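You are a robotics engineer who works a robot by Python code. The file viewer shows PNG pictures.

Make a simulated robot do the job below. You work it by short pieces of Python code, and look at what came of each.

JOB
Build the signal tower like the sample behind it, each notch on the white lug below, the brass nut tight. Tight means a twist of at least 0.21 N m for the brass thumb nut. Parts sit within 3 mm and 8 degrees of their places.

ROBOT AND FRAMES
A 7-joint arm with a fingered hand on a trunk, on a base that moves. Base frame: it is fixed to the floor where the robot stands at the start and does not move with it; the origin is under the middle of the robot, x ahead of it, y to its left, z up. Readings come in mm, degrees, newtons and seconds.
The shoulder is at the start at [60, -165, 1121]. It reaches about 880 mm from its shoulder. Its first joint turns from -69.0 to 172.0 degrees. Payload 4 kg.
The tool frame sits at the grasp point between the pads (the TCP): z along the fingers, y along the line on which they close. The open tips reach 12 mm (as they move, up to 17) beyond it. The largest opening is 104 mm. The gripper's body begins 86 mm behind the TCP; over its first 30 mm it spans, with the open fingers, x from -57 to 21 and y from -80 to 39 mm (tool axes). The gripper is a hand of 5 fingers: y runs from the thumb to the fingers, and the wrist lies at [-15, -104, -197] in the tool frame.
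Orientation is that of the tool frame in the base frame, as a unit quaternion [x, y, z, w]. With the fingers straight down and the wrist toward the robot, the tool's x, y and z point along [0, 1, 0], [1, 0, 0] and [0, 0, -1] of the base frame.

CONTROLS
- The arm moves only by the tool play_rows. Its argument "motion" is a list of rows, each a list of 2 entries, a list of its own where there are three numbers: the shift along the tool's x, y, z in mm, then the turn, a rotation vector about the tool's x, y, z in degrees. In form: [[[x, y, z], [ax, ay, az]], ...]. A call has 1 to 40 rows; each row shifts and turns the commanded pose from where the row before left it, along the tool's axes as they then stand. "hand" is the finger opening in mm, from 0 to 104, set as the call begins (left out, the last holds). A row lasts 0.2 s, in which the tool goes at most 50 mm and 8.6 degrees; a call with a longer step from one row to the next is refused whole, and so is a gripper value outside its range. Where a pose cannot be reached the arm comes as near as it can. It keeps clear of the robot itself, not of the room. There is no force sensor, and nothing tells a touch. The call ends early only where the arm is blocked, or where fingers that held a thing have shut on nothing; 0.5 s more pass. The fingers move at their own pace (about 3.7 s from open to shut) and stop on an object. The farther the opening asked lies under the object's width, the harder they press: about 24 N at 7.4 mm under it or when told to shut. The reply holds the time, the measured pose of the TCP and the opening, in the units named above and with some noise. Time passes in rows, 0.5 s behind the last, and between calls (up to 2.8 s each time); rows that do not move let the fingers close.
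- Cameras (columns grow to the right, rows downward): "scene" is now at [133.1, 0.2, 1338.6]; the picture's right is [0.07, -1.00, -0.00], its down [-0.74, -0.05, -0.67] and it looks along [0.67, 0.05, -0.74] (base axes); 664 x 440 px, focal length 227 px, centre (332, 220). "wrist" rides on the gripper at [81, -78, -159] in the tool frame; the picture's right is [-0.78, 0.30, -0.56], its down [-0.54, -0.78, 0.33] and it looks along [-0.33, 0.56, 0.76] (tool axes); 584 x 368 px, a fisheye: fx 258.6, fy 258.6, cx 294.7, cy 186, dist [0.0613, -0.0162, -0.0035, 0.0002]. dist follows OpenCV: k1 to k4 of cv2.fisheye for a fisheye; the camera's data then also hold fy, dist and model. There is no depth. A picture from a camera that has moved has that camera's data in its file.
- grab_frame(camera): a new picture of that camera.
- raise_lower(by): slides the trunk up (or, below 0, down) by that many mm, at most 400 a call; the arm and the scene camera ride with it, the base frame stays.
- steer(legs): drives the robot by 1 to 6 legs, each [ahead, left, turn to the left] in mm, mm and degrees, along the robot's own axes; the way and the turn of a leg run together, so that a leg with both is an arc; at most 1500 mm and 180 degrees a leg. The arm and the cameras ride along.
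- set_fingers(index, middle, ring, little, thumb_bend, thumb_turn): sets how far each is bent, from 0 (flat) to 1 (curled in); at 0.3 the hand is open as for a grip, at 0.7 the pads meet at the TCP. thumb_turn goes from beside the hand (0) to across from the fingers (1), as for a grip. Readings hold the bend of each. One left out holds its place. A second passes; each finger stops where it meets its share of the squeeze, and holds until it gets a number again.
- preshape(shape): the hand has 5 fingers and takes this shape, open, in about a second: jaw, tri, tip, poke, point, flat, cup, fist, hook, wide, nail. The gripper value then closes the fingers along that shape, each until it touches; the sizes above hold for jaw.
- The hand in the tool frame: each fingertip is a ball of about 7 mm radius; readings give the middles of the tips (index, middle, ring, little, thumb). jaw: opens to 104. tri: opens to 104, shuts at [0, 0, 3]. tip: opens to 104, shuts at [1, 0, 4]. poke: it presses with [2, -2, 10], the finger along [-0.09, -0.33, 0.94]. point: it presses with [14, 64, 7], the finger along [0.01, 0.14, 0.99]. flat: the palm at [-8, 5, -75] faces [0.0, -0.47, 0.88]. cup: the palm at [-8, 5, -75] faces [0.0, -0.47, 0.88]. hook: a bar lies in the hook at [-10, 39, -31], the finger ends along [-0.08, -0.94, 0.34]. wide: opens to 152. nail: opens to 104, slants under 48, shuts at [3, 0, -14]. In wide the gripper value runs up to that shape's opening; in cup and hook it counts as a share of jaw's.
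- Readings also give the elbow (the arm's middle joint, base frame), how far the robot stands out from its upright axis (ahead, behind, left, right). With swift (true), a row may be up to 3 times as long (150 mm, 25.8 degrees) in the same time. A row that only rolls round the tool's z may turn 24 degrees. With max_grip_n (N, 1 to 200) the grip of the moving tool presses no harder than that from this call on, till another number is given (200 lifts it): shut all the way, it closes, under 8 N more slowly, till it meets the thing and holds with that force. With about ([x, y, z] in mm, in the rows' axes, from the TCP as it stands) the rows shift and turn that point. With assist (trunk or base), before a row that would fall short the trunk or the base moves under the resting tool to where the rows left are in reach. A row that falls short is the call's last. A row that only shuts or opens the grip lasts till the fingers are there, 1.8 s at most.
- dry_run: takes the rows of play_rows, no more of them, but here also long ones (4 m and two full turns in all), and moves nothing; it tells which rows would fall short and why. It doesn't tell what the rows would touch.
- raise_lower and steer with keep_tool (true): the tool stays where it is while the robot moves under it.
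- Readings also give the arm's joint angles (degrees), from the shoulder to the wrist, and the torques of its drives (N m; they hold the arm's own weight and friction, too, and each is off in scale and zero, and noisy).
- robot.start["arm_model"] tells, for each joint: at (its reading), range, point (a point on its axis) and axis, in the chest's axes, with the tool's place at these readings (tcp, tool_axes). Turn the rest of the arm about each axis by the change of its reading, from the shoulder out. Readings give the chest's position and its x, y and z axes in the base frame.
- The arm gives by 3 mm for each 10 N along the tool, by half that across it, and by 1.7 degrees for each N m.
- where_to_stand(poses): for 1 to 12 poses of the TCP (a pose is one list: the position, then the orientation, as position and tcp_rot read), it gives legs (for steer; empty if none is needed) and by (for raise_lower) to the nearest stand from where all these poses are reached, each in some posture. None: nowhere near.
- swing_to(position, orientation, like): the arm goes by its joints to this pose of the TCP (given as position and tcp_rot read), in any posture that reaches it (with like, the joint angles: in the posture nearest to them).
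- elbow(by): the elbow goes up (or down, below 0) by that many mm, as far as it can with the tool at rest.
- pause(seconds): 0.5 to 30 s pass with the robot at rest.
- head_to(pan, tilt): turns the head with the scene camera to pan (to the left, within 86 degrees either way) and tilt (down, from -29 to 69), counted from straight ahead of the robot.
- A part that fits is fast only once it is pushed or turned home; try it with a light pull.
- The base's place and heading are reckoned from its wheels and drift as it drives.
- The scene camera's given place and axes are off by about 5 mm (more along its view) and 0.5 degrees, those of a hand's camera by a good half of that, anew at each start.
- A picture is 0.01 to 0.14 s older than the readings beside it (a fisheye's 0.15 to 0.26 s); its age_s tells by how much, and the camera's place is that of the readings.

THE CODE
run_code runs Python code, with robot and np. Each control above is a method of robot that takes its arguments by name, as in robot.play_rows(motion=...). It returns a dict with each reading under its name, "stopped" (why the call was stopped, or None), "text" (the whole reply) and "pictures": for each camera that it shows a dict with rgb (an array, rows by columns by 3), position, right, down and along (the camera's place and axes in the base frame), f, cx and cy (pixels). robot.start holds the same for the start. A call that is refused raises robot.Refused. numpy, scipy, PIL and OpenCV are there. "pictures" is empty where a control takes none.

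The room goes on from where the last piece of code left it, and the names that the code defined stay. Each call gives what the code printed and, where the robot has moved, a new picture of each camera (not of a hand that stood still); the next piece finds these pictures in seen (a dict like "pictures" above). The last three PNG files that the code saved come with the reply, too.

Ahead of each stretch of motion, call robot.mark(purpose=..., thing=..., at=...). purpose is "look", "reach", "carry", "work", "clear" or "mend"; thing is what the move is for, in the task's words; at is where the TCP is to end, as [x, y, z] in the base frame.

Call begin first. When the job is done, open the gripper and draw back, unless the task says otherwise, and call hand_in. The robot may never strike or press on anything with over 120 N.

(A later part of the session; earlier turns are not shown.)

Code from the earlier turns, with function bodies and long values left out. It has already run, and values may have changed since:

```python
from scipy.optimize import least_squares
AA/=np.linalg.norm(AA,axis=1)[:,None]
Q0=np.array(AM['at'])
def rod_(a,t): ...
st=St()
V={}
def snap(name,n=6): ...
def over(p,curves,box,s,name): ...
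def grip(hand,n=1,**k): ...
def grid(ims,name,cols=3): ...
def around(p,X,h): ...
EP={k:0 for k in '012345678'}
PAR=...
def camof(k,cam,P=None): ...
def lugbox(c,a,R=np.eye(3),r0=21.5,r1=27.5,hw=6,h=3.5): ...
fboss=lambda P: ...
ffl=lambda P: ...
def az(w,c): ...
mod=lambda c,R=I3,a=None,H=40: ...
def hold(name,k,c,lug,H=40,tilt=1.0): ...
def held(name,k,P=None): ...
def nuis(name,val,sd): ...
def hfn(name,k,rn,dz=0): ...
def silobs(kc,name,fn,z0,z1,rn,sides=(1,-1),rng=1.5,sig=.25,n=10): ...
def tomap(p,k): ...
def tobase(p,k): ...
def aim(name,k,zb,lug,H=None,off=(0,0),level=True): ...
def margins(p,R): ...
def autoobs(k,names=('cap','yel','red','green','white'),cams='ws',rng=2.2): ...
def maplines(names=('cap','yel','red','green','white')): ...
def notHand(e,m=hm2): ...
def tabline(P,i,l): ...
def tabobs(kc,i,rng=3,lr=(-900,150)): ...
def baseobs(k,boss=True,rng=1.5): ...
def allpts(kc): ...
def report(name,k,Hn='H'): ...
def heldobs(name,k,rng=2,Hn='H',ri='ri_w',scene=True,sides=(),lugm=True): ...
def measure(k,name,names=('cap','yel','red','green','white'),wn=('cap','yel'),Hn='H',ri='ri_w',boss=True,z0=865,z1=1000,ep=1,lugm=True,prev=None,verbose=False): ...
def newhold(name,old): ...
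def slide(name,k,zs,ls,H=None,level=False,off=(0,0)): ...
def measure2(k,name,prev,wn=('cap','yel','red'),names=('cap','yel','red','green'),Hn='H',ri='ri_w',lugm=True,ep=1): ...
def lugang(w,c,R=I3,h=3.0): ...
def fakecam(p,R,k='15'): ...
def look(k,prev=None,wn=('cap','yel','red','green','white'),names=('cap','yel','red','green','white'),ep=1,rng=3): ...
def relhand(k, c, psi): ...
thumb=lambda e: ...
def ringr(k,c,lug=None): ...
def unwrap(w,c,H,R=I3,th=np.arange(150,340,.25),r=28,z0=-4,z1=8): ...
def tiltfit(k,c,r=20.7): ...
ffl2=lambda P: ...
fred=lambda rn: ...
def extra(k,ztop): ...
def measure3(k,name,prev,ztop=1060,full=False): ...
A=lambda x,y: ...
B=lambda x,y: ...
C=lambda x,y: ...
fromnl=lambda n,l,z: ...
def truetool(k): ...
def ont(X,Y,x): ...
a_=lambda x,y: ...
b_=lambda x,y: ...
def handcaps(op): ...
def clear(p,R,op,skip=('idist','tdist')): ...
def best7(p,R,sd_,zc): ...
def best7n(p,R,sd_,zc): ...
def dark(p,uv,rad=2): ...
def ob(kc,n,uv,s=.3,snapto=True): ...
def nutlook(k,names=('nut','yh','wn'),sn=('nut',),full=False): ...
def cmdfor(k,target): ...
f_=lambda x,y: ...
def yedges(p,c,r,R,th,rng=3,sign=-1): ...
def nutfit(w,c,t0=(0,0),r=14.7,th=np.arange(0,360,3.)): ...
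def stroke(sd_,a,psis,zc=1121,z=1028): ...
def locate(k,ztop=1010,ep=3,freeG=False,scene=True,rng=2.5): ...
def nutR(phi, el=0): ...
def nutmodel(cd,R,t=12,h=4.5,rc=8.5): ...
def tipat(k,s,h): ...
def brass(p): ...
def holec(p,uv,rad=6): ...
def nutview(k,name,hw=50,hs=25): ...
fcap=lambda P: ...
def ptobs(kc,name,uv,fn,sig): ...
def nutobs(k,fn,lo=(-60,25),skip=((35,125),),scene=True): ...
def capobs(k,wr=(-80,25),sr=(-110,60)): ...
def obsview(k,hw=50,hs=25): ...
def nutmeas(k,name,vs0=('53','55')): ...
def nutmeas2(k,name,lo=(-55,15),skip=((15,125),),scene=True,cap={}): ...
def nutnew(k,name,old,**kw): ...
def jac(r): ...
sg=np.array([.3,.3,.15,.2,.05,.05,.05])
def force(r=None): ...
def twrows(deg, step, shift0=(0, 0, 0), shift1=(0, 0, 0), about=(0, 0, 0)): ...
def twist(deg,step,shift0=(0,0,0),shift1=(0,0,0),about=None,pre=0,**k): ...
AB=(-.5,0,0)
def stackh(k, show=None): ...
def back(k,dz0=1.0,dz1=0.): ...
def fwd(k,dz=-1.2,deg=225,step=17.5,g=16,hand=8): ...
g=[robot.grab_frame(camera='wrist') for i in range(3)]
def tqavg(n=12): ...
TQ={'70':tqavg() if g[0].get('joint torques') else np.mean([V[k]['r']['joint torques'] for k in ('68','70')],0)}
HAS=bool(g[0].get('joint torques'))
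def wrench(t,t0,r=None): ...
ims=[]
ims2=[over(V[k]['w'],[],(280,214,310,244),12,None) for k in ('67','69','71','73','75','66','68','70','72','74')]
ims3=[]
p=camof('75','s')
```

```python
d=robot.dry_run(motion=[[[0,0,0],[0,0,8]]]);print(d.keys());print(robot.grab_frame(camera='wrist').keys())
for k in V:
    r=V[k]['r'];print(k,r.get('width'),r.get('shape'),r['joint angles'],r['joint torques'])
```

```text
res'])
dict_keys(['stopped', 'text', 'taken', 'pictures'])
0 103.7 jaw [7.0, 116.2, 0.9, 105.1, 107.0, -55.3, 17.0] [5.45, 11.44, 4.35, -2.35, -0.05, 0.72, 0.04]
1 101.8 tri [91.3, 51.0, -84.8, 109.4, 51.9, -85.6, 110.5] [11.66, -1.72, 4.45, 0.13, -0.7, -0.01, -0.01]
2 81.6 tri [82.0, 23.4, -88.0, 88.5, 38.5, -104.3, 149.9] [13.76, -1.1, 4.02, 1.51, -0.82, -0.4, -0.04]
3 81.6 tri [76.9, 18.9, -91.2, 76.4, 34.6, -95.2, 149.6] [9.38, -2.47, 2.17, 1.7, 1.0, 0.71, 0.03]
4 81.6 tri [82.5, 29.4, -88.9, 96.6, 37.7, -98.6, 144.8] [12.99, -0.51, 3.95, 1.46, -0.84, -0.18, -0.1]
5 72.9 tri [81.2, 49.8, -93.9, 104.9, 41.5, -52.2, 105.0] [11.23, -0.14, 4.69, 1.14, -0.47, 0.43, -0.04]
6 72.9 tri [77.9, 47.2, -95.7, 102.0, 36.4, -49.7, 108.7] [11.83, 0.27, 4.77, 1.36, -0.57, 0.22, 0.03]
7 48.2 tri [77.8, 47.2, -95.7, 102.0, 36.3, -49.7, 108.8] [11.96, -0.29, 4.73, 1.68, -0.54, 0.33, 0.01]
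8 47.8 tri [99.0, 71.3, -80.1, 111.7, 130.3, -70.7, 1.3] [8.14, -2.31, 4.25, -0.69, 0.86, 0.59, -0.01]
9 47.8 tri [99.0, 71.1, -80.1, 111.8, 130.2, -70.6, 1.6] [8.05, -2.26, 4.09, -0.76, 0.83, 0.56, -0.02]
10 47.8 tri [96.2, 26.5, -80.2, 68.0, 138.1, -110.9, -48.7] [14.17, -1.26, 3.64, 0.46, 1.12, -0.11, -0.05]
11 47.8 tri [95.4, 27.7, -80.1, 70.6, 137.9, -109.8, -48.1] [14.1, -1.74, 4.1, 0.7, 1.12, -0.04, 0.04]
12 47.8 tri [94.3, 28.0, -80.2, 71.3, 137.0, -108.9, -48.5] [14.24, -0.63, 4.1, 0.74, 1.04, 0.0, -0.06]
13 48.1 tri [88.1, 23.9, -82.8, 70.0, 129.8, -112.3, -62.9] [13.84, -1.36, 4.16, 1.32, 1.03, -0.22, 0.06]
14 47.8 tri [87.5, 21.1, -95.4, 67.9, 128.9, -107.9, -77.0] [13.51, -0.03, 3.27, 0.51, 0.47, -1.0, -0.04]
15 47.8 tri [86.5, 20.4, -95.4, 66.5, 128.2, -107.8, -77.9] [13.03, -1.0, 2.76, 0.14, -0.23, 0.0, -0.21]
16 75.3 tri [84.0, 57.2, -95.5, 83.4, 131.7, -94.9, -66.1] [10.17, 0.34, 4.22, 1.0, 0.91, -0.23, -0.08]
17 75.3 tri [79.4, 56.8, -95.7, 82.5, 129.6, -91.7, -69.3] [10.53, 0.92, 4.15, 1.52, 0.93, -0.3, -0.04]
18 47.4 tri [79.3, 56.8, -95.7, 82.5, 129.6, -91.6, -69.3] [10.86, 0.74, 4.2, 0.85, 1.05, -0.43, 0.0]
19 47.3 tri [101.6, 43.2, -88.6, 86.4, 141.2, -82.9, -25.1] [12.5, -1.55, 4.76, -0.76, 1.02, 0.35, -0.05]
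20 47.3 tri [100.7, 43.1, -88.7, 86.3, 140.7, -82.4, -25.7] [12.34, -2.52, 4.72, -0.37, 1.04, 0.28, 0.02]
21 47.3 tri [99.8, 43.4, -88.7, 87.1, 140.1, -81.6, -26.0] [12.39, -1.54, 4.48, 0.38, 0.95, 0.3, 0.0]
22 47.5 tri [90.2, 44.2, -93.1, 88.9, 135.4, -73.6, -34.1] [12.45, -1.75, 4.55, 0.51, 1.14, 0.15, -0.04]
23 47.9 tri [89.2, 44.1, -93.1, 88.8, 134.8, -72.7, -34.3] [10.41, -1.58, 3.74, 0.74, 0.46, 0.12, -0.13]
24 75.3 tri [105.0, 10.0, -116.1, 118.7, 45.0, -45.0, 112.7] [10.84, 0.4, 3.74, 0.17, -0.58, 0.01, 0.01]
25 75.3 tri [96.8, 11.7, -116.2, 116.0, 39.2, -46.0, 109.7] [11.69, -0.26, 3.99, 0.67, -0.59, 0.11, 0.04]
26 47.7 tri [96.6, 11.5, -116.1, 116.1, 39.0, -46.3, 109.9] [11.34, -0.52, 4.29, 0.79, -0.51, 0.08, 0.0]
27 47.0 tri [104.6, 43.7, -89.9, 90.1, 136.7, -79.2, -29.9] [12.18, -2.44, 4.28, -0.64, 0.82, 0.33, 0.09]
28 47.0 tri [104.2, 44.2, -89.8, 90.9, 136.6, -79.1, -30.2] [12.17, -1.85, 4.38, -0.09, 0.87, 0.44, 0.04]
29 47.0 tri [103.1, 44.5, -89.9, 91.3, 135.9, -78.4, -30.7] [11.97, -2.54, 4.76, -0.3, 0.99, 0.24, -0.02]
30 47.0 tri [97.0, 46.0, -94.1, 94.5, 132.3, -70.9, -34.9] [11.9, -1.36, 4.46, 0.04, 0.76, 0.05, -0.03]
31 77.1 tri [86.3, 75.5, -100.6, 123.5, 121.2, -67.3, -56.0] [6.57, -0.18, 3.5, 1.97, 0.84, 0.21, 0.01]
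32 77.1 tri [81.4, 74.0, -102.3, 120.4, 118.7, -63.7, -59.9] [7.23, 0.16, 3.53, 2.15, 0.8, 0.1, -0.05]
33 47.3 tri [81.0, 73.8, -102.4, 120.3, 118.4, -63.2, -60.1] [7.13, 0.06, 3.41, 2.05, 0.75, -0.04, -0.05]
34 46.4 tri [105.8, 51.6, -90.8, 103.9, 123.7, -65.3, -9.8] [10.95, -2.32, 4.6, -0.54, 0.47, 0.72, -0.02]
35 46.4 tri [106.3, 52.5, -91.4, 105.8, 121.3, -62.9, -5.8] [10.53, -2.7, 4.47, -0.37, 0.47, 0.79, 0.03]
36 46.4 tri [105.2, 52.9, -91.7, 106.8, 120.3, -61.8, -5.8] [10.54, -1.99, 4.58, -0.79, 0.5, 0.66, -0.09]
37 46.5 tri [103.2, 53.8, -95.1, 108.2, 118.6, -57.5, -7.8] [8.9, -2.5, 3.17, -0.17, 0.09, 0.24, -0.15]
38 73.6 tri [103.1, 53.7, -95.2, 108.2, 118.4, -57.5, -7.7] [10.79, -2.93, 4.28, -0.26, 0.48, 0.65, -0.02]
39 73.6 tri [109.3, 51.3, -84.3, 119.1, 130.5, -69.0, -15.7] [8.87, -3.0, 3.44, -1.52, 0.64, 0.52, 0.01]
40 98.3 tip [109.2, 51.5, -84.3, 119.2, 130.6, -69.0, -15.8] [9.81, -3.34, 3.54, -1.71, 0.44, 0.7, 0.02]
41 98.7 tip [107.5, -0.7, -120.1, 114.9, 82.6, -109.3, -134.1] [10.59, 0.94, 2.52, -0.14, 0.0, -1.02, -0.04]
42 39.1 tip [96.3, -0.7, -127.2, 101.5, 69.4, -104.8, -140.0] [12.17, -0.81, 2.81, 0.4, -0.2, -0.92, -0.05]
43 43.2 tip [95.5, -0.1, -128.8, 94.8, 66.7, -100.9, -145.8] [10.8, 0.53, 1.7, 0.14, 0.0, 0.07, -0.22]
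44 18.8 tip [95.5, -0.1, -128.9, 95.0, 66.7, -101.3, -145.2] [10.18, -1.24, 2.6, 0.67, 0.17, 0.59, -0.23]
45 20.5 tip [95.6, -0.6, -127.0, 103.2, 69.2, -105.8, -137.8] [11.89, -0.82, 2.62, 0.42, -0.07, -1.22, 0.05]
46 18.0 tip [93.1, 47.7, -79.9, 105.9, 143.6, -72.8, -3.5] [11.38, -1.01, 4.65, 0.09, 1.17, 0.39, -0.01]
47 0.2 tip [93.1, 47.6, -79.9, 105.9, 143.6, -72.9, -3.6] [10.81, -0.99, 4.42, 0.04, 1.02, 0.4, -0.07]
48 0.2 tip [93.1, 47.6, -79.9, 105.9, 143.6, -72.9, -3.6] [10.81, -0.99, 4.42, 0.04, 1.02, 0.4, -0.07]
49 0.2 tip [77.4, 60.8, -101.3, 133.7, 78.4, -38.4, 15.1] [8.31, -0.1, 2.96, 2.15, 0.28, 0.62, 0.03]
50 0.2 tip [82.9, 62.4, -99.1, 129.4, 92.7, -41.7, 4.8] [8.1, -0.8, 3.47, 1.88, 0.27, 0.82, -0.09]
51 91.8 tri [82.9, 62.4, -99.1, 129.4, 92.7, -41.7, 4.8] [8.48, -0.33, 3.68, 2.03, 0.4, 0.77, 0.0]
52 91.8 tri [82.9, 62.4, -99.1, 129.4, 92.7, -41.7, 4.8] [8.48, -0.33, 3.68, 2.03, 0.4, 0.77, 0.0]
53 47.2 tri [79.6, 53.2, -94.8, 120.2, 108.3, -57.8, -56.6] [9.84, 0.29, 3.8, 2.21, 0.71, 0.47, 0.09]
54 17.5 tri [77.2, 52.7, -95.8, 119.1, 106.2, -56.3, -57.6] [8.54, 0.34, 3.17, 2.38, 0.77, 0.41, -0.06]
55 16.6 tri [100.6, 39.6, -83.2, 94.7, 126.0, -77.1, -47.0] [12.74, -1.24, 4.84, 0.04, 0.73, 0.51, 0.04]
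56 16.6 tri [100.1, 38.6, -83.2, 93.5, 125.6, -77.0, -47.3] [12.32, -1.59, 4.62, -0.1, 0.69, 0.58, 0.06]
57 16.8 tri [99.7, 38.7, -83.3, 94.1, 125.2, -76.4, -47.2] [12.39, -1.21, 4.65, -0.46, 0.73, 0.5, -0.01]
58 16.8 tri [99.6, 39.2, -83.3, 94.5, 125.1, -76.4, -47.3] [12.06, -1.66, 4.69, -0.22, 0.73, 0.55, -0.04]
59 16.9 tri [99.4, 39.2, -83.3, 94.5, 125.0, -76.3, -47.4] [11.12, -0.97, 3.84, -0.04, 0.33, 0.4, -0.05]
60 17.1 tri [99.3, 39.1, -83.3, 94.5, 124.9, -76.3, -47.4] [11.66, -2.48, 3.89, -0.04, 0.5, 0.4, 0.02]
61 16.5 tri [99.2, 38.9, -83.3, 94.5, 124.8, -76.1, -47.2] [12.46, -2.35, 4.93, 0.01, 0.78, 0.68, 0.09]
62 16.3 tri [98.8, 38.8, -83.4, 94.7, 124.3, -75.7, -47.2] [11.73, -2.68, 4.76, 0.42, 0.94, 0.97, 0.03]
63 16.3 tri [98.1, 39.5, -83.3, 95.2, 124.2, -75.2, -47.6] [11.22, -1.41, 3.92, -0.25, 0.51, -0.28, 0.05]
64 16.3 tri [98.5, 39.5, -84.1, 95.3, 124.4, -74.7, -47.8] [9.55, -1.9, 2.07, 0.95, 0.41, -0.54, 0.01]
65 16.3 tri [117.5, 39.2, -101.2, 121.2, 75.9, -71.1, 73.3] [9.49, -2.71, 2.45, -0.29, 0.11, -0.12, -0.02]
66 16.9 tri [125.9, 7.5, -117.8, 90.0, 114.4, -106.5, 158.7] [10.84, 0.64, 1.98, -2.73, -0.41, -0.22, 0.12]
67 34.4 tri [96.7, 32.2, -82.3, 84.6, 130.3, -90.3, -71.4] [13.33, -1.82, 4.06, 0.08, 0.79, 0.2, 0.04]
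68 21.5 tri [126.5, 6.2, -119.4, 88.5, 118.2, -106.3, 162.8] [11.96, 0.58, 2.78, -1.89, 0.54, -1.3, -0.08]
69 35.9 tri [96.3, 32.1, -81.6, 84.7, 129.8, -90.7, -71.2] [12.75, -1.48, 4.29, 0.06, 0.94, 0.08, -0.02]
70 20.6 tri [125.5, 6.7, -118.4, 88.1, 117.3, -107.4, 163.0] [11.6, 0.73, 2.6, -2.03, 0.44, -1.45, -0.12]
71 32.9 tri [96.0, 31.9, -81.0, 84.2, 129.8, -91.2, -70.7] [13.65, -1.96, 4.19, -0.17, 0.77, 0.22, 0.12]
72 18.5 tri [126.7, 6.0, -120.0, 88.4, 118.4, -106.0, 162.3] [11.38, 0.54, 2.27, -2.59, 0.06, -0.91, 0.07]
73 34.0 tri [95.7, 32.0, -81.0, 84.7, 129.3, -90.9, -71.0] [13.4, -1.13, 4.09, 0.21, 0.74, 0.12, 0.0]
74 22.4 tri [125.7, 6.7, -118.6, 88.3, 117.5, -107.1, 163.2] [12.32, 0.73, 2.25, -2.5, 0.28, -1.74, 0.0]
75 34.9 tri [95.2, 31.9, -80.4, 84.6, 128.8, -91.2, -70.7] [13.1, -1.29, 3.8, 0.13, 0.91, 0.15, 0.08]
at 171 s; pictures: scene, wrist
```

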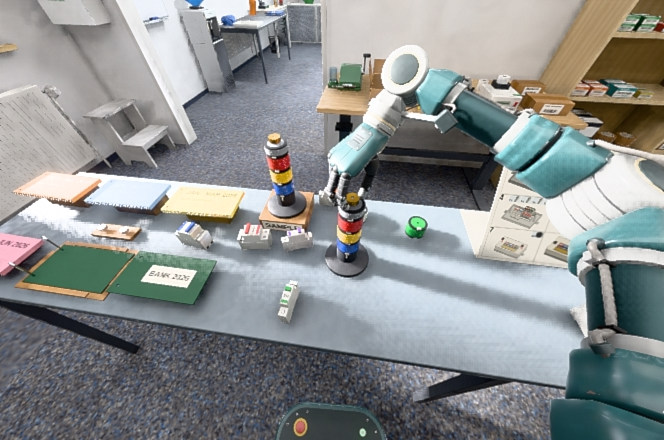

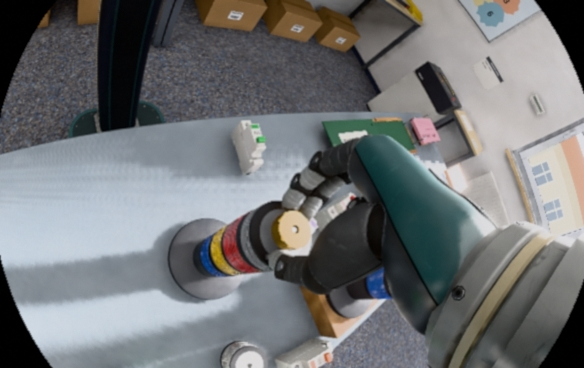

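```python
print(list(d.keys()))
def greg(r):
    q=np.array(r['joint angles']);C=np.array(r['chest axes']).T;up=C.T@[0,0,1];R=np.eye(3);Rs=[];ax=[]
    for i in range(7): ax.append(R@AA[i]);R=R@rod_(AA[i],np.radians(q[i]-Q0[i]));Rs.append(R)
    Y=np.zeros((7,21))
    for i in range(7):
        for j in range(i,7): Y[i,3*j:3*j+3]=np.cross(up,ax[i])@Rs[j]
    return Y
fr=['0','1','2','4','5','6','16','17','24','25','31','32','38','39','40','41','42','47','49','50','51','53','67','69','71','73','75']
nt=['45','46','55','56','57','58'];md=['8','9','10','11','12','19','20','21','27','28','29','34','35','36']
ks=fr+nt+md;Y=np.array([greg(V[k]['r']) for k in ks]);T=np.array([V[k]['r']['joint torques'] for k in ks]);Jz=np.array([jac(V[k]['r'])[:,2] for k in ks]);ld=np.array([[k in nt,k in md] for k in ks],float)
sg=np.array([.35,.4,.2,.25,.07,.07,.05])
mdl=lambda x:(Y@x[:21]+Jz*(ld@x[35:37])[:,None])*(1+x[21:28])+x[28:35]
so=least_squares(lambda x:np.r_[((mdl(x)-T)/sg).ravel(),x[21:28]/.06,x[:21]/30],np.zeros(37));GX=so.x
print((mdl(GX)-T).std(0),GX[21:])
sg=(mdl(GX)-T).std(0)*1.1
def ext(r): return (np.array(r['joint torques'])-GX[28:35])/(1+GX[21:28])-greg(r)@GX[:21]
def wr(rs):
    rs=rs if isinstance(rs,list) else [rs];J=jac(rs[0]);e=np.mean([ext(r) for r in rs],0);s=sg/np.sqrt(min(len(rs),3))
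    A=np.vstack([J/s[:,None],np.eye(6)[3:5]/.05]);x=np.linalg.lstsq(A,np.r_[e/s,0,0],rcond=None)[0];return x[:3],round(-x[5],3),round(np.sqrt(np.linalg.inv(A.T@A)[5,5]),3)
for k in map(str,range(55,76)): print(k,wr(V[k]['r']))
```

```text
['stopped', 'text', 'every row is in reach', 'fingertips at the last pose, as now bent (base frame)', 'pictures']
[0.3  0.37 0.16 0.25 0.07 0.07 0.04] [-0.13  0.03 -0.03  0.01  0.02  0.06  0.01  1.99 -1.07 -0.13  0.67 -0.04 -0.12  0.02  0.9   0.55]
55 (array([ 0.11, -0.31,  1.35]), np.float64(0.017), np.float64(0.062))
56 (array([-0.21,  0.28,  0.34]), np.float64(0.052), np.float64(0.062))
57 (array([ 0.32, -0.01,  0.72]), np.float64(-0.025), np.float64(0.062))
58 (array([-0.12,  0.4 ,  0.37]), np.float64(-0.066), np.float64(0.062))
59 (array([ 0.68,  0.36, -2.01]), np.float64(-0.017), np.float64(0.062))
60 (array([-0.3 ,  0.41, -1.69]), np.float64(0.005), np.float64(0.062))
61 (array([-0.81,  0.64,  0.81]), np.float64(0.059), np.float64(0.062))
62 (array([-2.27,  1.96, -0.44]), np.float64(0.001), np.float64(0.062))
63 (array([ 1.04, -2.43, -1.1 ]), np.float64(-0.011), np.float64(0.063))
64 (array([-0.65, -2.52, -6.09]), np.float64(-0.055), np.float64(0.063))
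65 (array([-1.07, -2.11, -3.12]), np.float64(0.029), np.float64(0.062))
66 (array([ 1.41,  1.84, -2.96]), np.float64(0.083), np.float64(0.063))
67 (array([ 0.07,  0.13, -0.15]), np.float64(0.016), np.float64(0.06))
68 (array([-1.92, -2.76,  1.26]), np.float64(0.016), np.float64(0.062))
69 (array([-0.08, -0.3 ,  0.06]), np.float64(-0.067), np.float64(0.06))
70 (array([-1.14, -3.23,  0.93]), np.float64(-0.041), np.float64(0.063))
71 (array([0.35, 0.11, 0.42]), np.float64(0.101), np.float64(0.061))
72 (array([-0.08, -0.71, -0.45]), np.float64(0.107), np.float64(0.062))
73 (array([ 0.63, -0.15,  0.08]), np.float64(-0.023), np.float64(0.06))
74 (array([-0.15, -3.6 ,  2.16]), np.float64(0.066), np.float64(0.062))
75 (array([-0.25, -0.42, -0.55]), np.float64(0.063), np.float64(0.06))
at 171 s; pictures: none, as the robot has not moved
```

```python
r=grip(8,n=1,max_grip_n=18);print(wr(r))
r=twist(70,13.5,(0,0,-.5),about=AB);print(wr(r))
ims=[];snap('76');EP['76']=3;print(stackh('76',ims));ims.append(over(V['76']['w'],[],(232,180,328,276),6,None));grid(ims,'a.png',2)
```

```text
t 171.9 stopped None p [ 800.3  -15.2 1024.7] dp [-1.    0.55  0.39] dr [ 0.16 -0.01 -0.27] w 19.3
  q [95.3, 31.8, -80.5, 84.6, 128.7, -91.2, -70.5] tq [13.54, -1.44, 4.31, 0.86, 1.01, 0.32, 0.02] elb [937.6, -323.9, 1151.6] chest [455.4, -353.9, 1121.2] xyh [450.2, -356.5, 46.5]
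[[9.4, 16.0, 3.2], [-8.5, 17.7, 4.3], [-25.3, -7.3, -60.7], [-36.3, -7.3, -65.2], [0.1, -18.0, 3.3]]
(array([-0.83,  0.16,  0.4 ]), np.float64(-0.007), np.float64(0.06))
t 173.6 stopped None p [ 800.2  -15.6 1024.2] dp [-0.66 -0.21  0.39] dr [ 0.21  0.14 -0.3 ] w 20.1
  q [108.5, 46.5, -94.4, 113.0, 99.3, -56.7, 9.7] tq [10.28, -2.35, 3.96, -1.48, -0.31, 0.45, -0.12] elb [942.5, -413.5, 1195.5] chest [455.4, -354.7, 1120.1] xyh [450.1, -356.5, 46.5]
[[8.3, 16.5, 3.7], [-8.5, 17.7, 4.3], [-24.9, -5.7, -66.7], [-37.3, -5.3, -70.2], [0.1, -18.0, 3.3]] [190.0, -170.0]
(array([ 1.64,  0.36, -1.04]), np.float64(-0.085), np.float64(0.066))
(np.float64(17.26), np.float64(-0.38), array([-1.49, -0.2 , -2.22]))
at 174 s; pictures: scene, wrist, a.png
```

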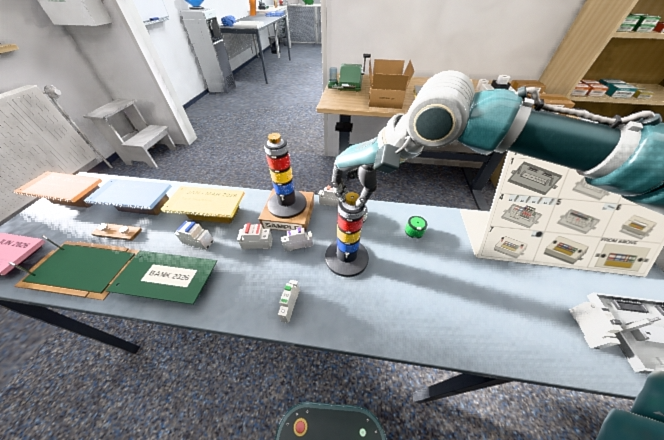

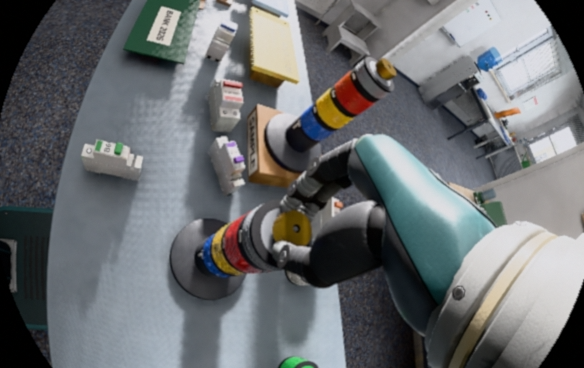

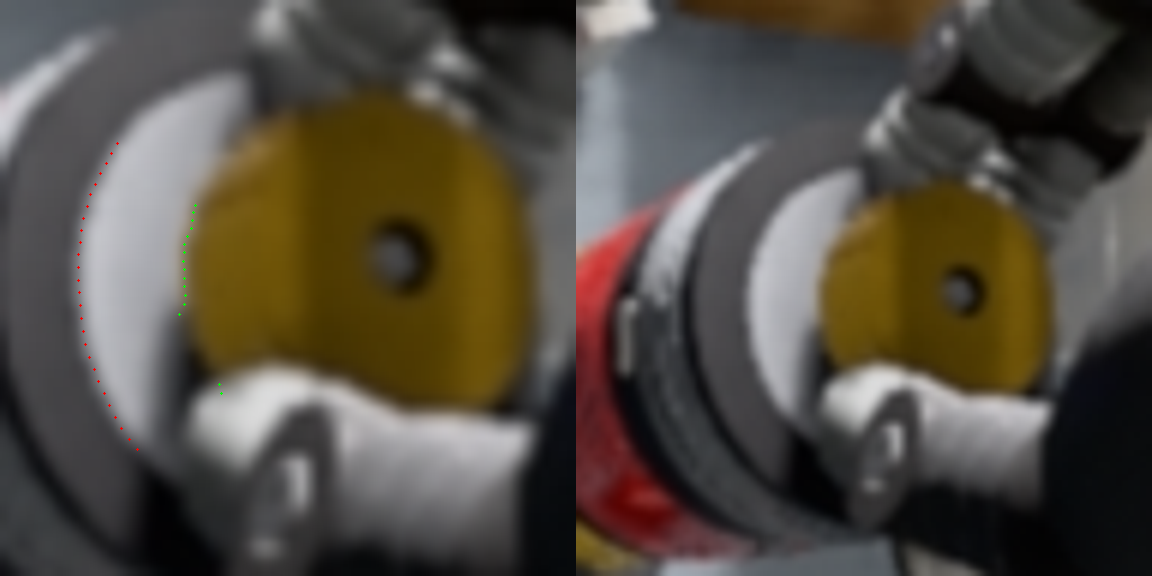

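```python
def chk(k):
    global ims
    ims=[];snap(k);EP[k]=3
    try: print(stackh(k,ims))
    except Exception as e: print(e)
    ims.append(over(V[k]['w'],[],(232,180,328,276),6,None));p=camof(k,'s');ims.append(over(p,[],around(p,PAR['rod']-[0,0,80],48),6,None));grid(ims,'a.png',3)
r=twist(75,15,about=AB);print(wr(r));chk('77')
```

```text
t 175.2 stopped None p [ 800.3  -14.7 1022.4] dp [-0.79  0.12 -1.41] dr [ 0.36 -0.07 -0.  ] w 18.6
  q [119.3, 29.3, -102.6, 118.4, 77.1, -88.7, 104.5] tq [11.18, -1.02, 3.15, -2.48, -0.98, -0.78, 0.0] elb [904.9, -334.1, 1266.5] chest [454.4, -353.8, 1119.8] xyh [450.1, -356.5, 46.5]
[[9.8, 14.6, 3.6], [-9.3, 17.2, 3.9], [-24.9, -5.7, -66.7], [-37.3, -5.3, -70.2], [-0.9, -16.9, 2.3]] [110.0, -250.0]
(array([ 2.48, -0.45,  0.57]), np.float64(0.035), np.float64(0.062))
(np.float64(17.88), np.float64(0.16), array([-1.11,  0.19, -2.56]))
at 175 s; pictures: scene, wrist, a.png
```

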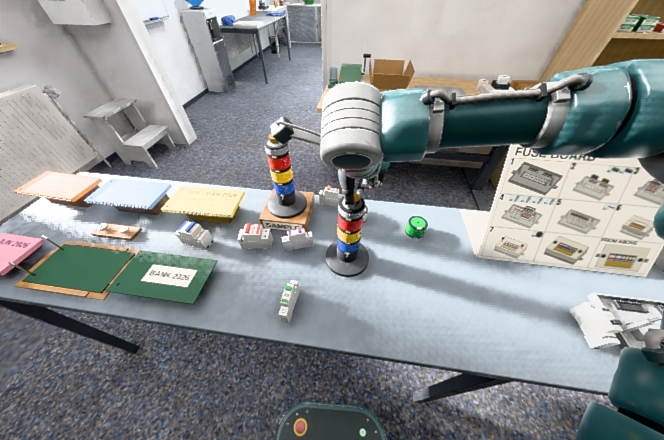

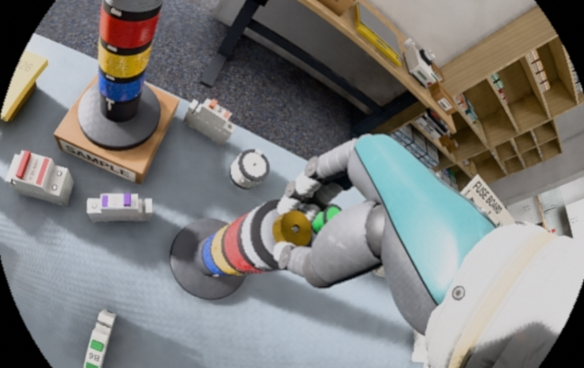

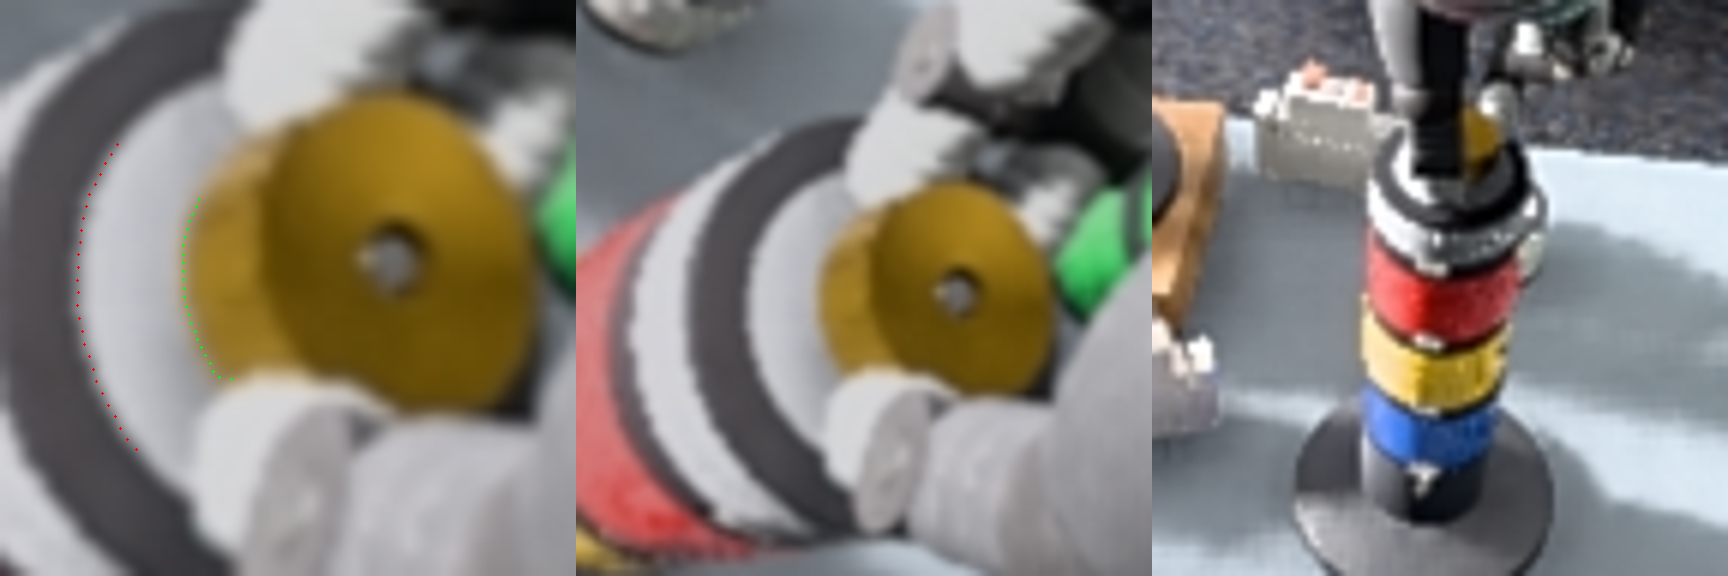

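```python
r=twist(80,16,(-.3,.5,0),about=AB);print(wr(r));chk('78')
```

```text
t 176.8 stopped None p [ 798.9  -14.4 1023.4] dp [-2.53  0.03 -0.41] dr [-0.11 -0.04 -0.12] w 18.8
  q [125.8, 6.2, -119.0, 87.9, 117.6, -107.0, 162.6] tq [11.68, 0.85, 2.35, -2.57, -0.26, -0.84, 0.09] elb [819.1, -234.2, 1309.6] chest [454.9, -353.2, 1120.3] xyh [450.1, -356.5, 46.5]
[[9.2, 14.5, 2.8], [-9.3, 17.2, 3.9], [-24.9, -5.7, -66.7], [-37.3, -5.3, -70.2], [0.0, -16.7, 3.2]] [30.0, -330.0]
(array([ 0.8 ,  0.06, -0.12]), np.float64(0.049), np.float64(0.063))
(np.float64(16.79), np.float64(-0.15), array([-1.53,  1.11, -1.12]))
at 177 s; pictures: scene, wrist, a.png
```

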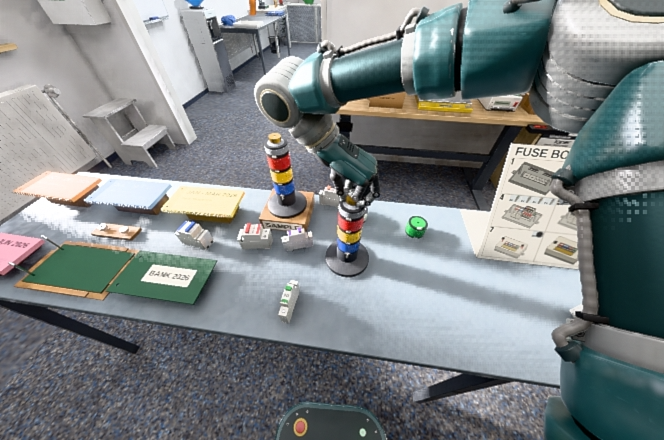

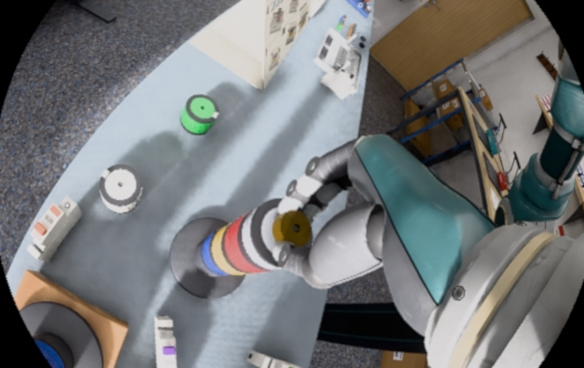

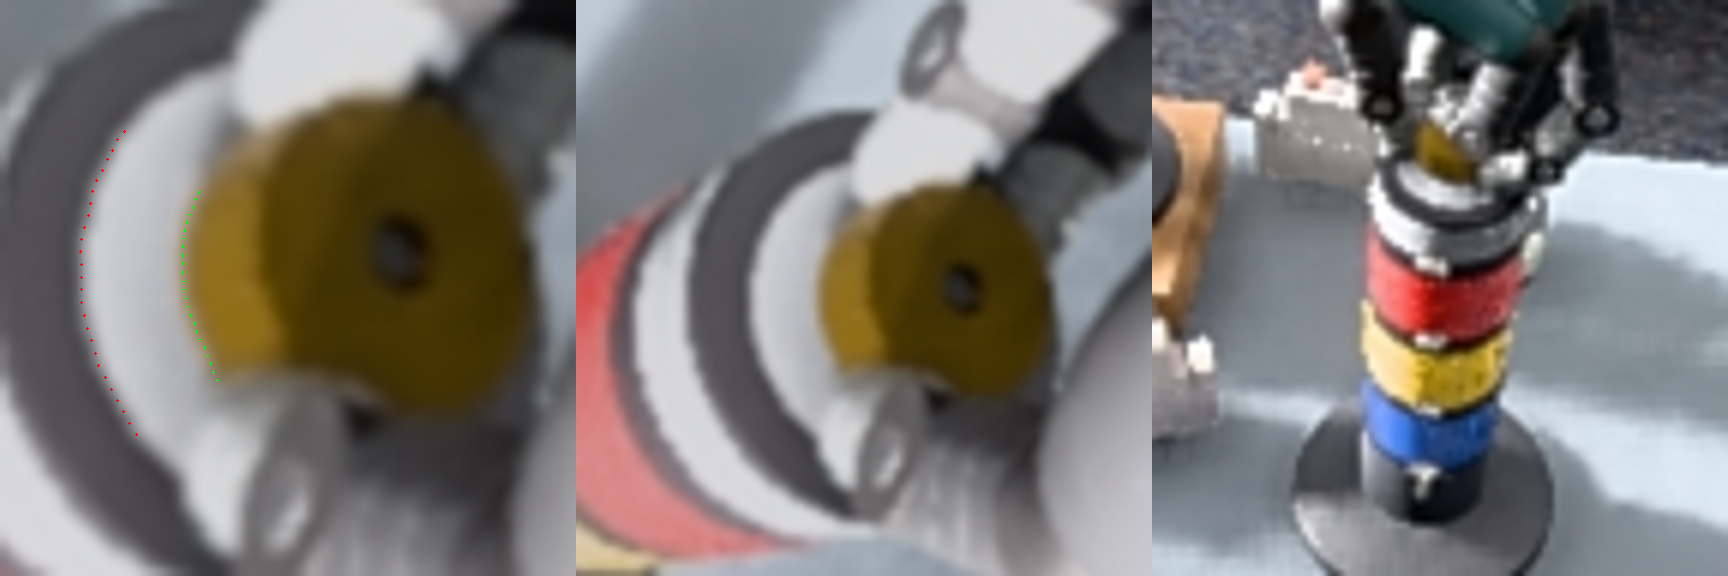

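```python
ims=[]
twist(-225,21,(0,0,.8),(.2,-.4,-.5),about=AB,pre=1,hand=34);snap('79');EP['79']=3;print(stackh('79',ims))
ims2=[over(V[k]['w'],[],(280,214,310,244),12,None) for k in ('71','73','75','79','70','72','74','78')]
grid(ims2,'a.png',4)
ims3=[]
for k in ('71','73','75','79'):
    p=camof(k,'s');ims3.append(over(p,[],around(p,PAR['rod']-[0,0,10],18),12,None))
for k in ('71','73','75','79'): ims3.append(over(V[k]['w'],[],(246,194,318,266),6,None))
grid(ims3,'b.png',4)
```

```text
t 180.9 stopped None p [ 798.8  -14.2 1024.1] dp [-2.4   1.45 -0.01] dr [0.17 0.15 0.22] w 35.7
  q [95.6, 31.8, -81.2, 84.5, 129.2, -90.8, -71.2] tq [13.49, -1.72, 4.27, -0.38, 0.82, 0.1, 0.05] elb [937.8, -317.6, 1156.5] chest [455.2, -354.4, 1123.0] xyh [450.1, -356.5, 46.5]
[[8.7, 24.1, 4.0], [-9.5, 23.8, 3.5], [-24.5, -7.1, -56.2], [-36.6, -8.7, -61.3], [0.6, -25.1, 3.0]] [260.0, -100.0]
(np.float64(16.65), np.float64(0.02), array([-0.59, -1.4 , -0.54]))
at 181 s; pictures: scene, wrist, a.png, b.png
```

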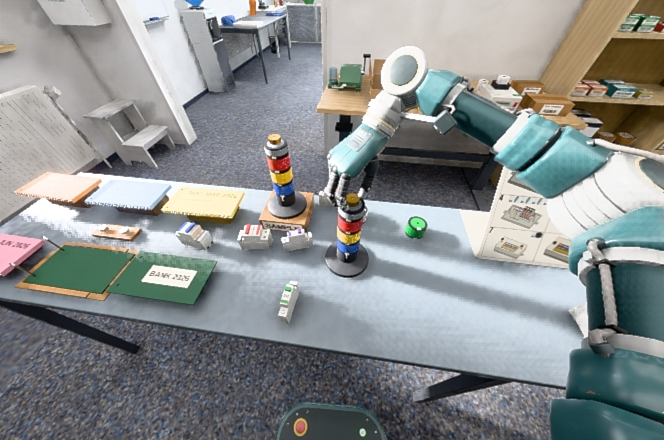

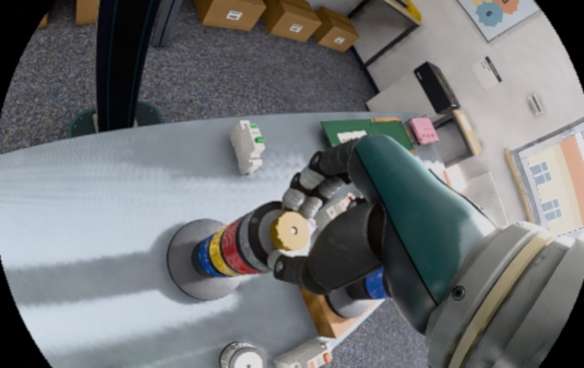

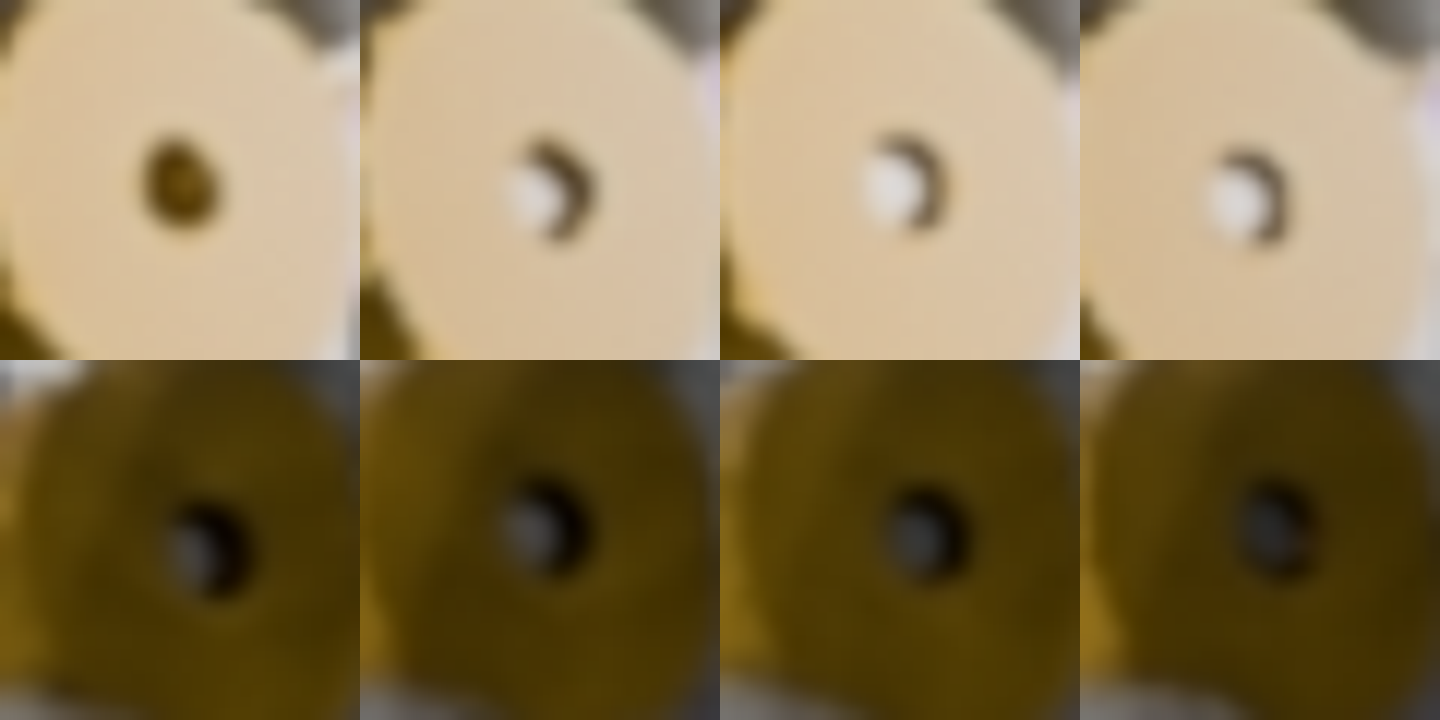

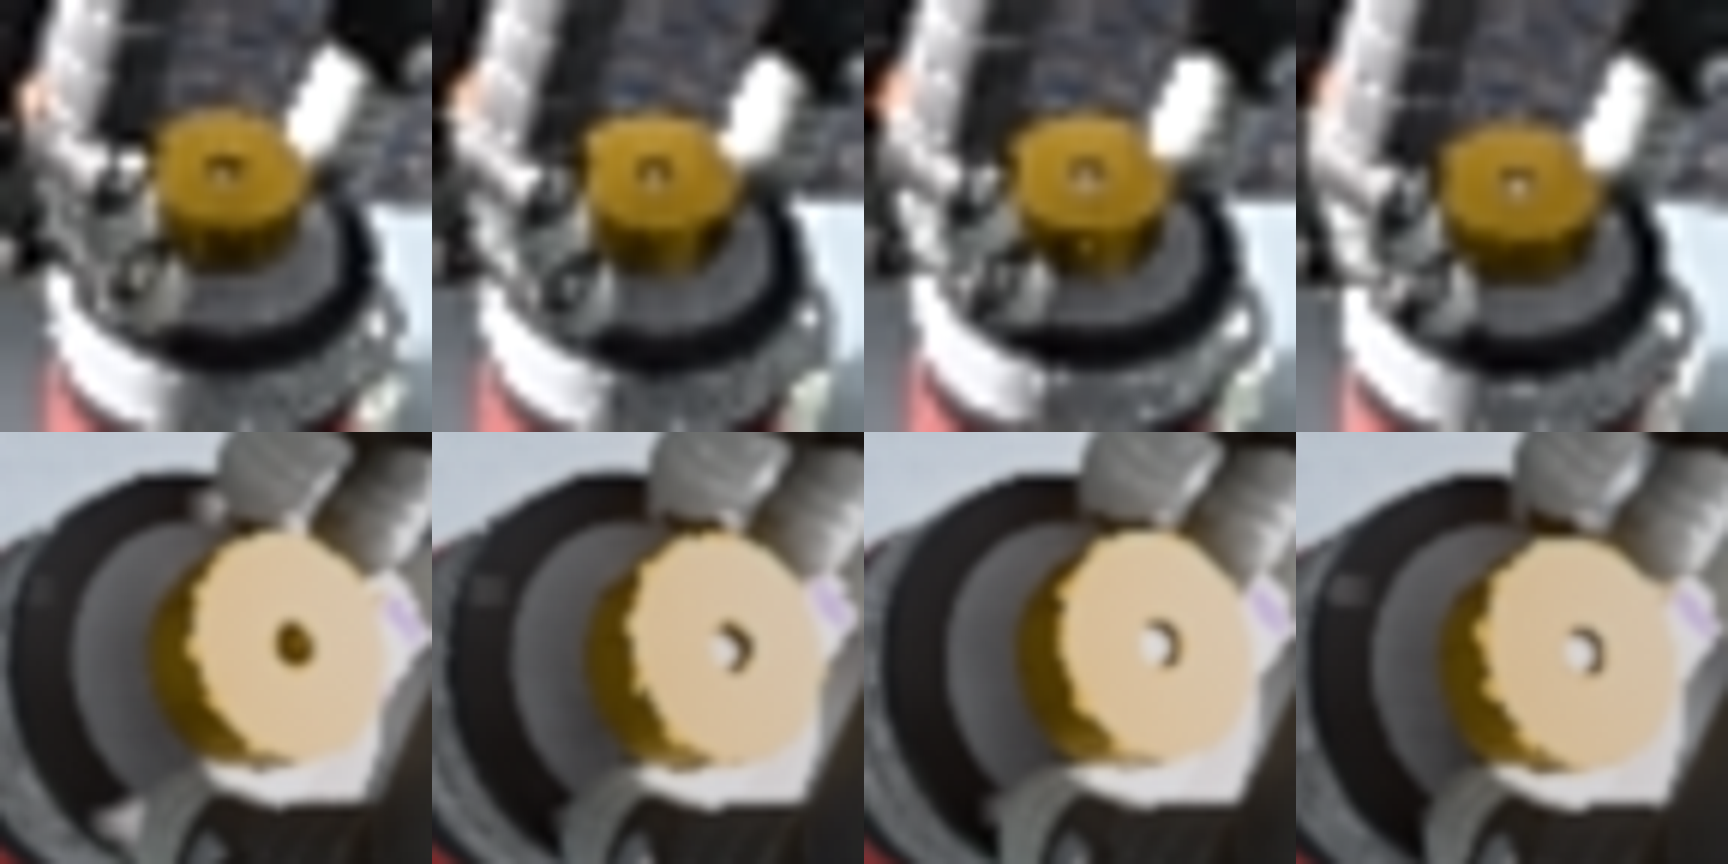

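```python
r=grip(8,n=1,max_grip_n=18);print(wr(r))
r=twist(110,16,(0,0,-.9),about=AB);a=wr(r);print(a);chk('80')
```

```text
t 182.2 stopped None p [ 799.3  -14.2 1023.7] dp [-1.9   1.45 -0.41] dr [0.17 0.15 0.06] w 19.6
  q [95.6, 31.8, -81.3, 84.5, 129.1, -90.8, -71.0] tq [13.32, -1.71, 4.53, 0.6, 1.05, 0.3, 0.08] elb [937.8, -317.6, 1156.5] chest [455.5, -354.5, 1123.0] xyh [450.2, -356.6, 46.4]
[[9.0, 15.2, 4.7], [-8.9, 16.3, 4.0], [-24.0, -6.7, -60.7], [-35.4, -8.3, -67.0], [0.1, -18.1, 2.9]]
(array([-0.91,  0.06,  0.67]), np.float64(0.046), np.float64(0.06))
t 184.3 stopped None p [ 799.4  -14.5 1022.9] dp [-1.39  0.44 -0.31] dr [ 0.61  0.1  -0.29] w 18.4
  q [116.0, 40.9, -100.2, 121.7, 75.9, -68.8, 68.0] tq [10.0, -3.1, 3.79, -0.37, 0.14, 0.17, 0.08] elb [929.8, -388.9, 1239.7] chest [455.2, -353.2, 1121.6] xyh [450.2, -356.5, 46.4]
[[9.0, 15.2, 4.7], [-8.9, 16.3, 4.0], [-25.4, -3.7, -64.8], [-37.1, -5.9, -69.5], [-1.6, -18.1, 1.4]] [150.0, -210.0]
(array([-2.37, -2.39, -0.26]), np.float64(0.09), np.float64(0.062))
(np.float64(15.16), np.float64(0.49), array([-2.21,  0.48, -0.07]))
at 184 s; pictures: scene, wrist, a.png
```

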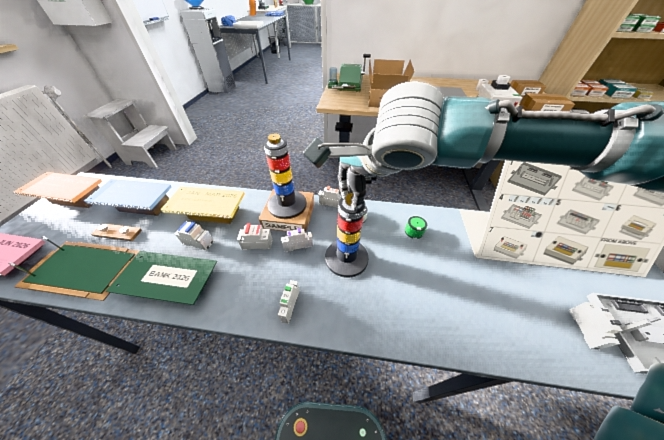

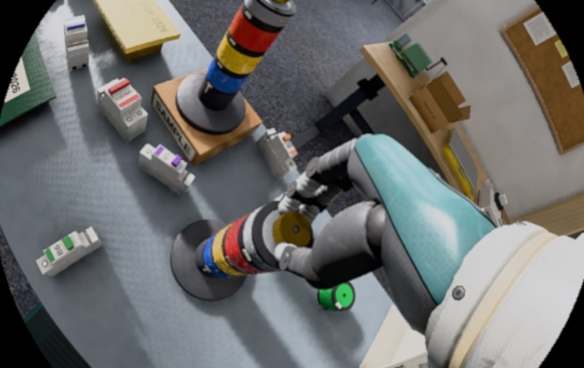

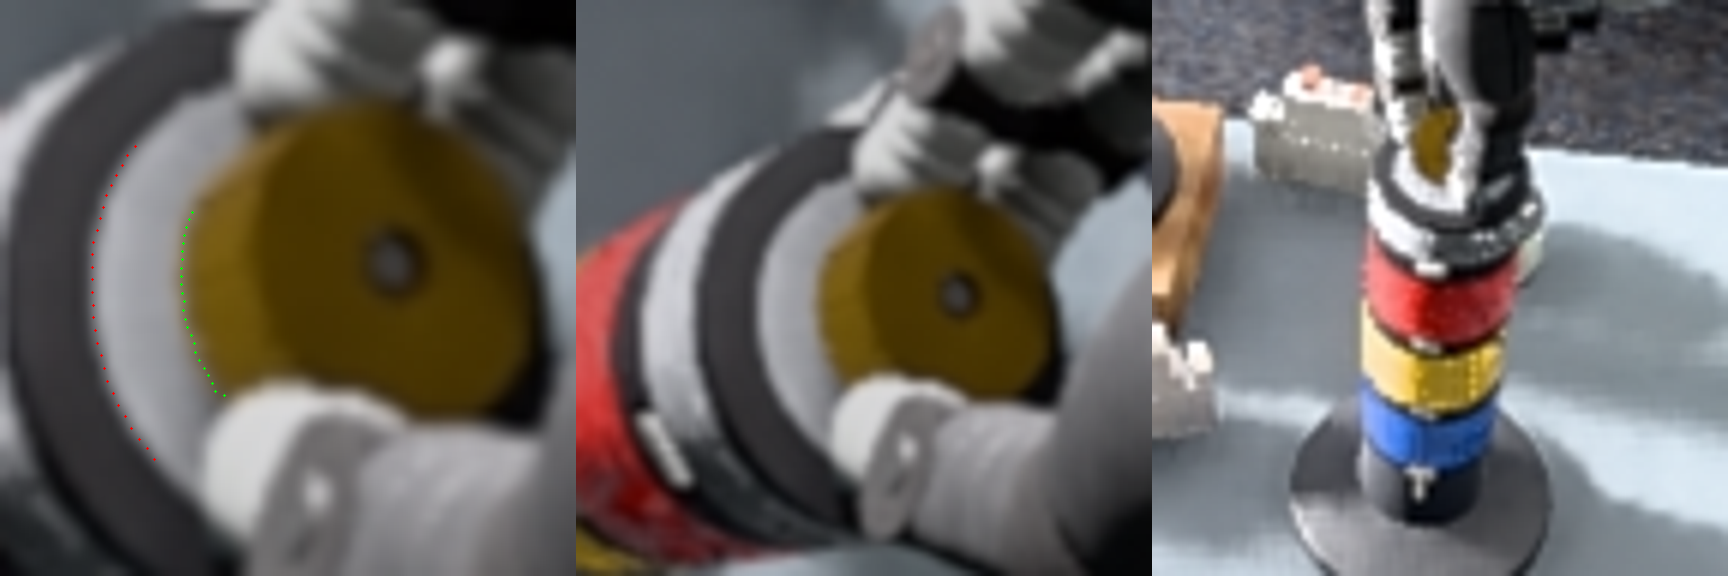

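```python
r=twist(55,13,(.3,.5,0),about=AB);a=wr(r);print(a);chk('81')
```

```text
t 185.7 stopped None p [ 800.5  -13.2 1023.9] dp [-0.96  0.96  0.69] dr [0.15 0.18 0.07] w 17.7
  q [119.8, 22.8, -103.7, 112.8, 83.4, -98.2, 121.5] tq [10.18, -1.26, 3.53, -1.73, -0.1, -0.49, 0.03] elb [887.1, -296.4, 1280.1] chest [454.6, -353.8, 1122.0] xyh [450.1, -356.5, 46.5]
[[9.0, 15.2, 4.7], [-8.9, 16.3, 4.0], [-25.4, -3.7, -64.8], [-37.1, -5.9, -69.5], [-1.9, -18.2, 3.4]] [90.0, -270.0]
(array([-1.39, -0.94, -0.5 ]), np.float64(0.119), np.float64(0.062))
(np.float64(14.45), np.float64(0.26), array([-1.42,  0.05, -0.79]))
at 186 s; pictures: scene, wrist, a.png
```

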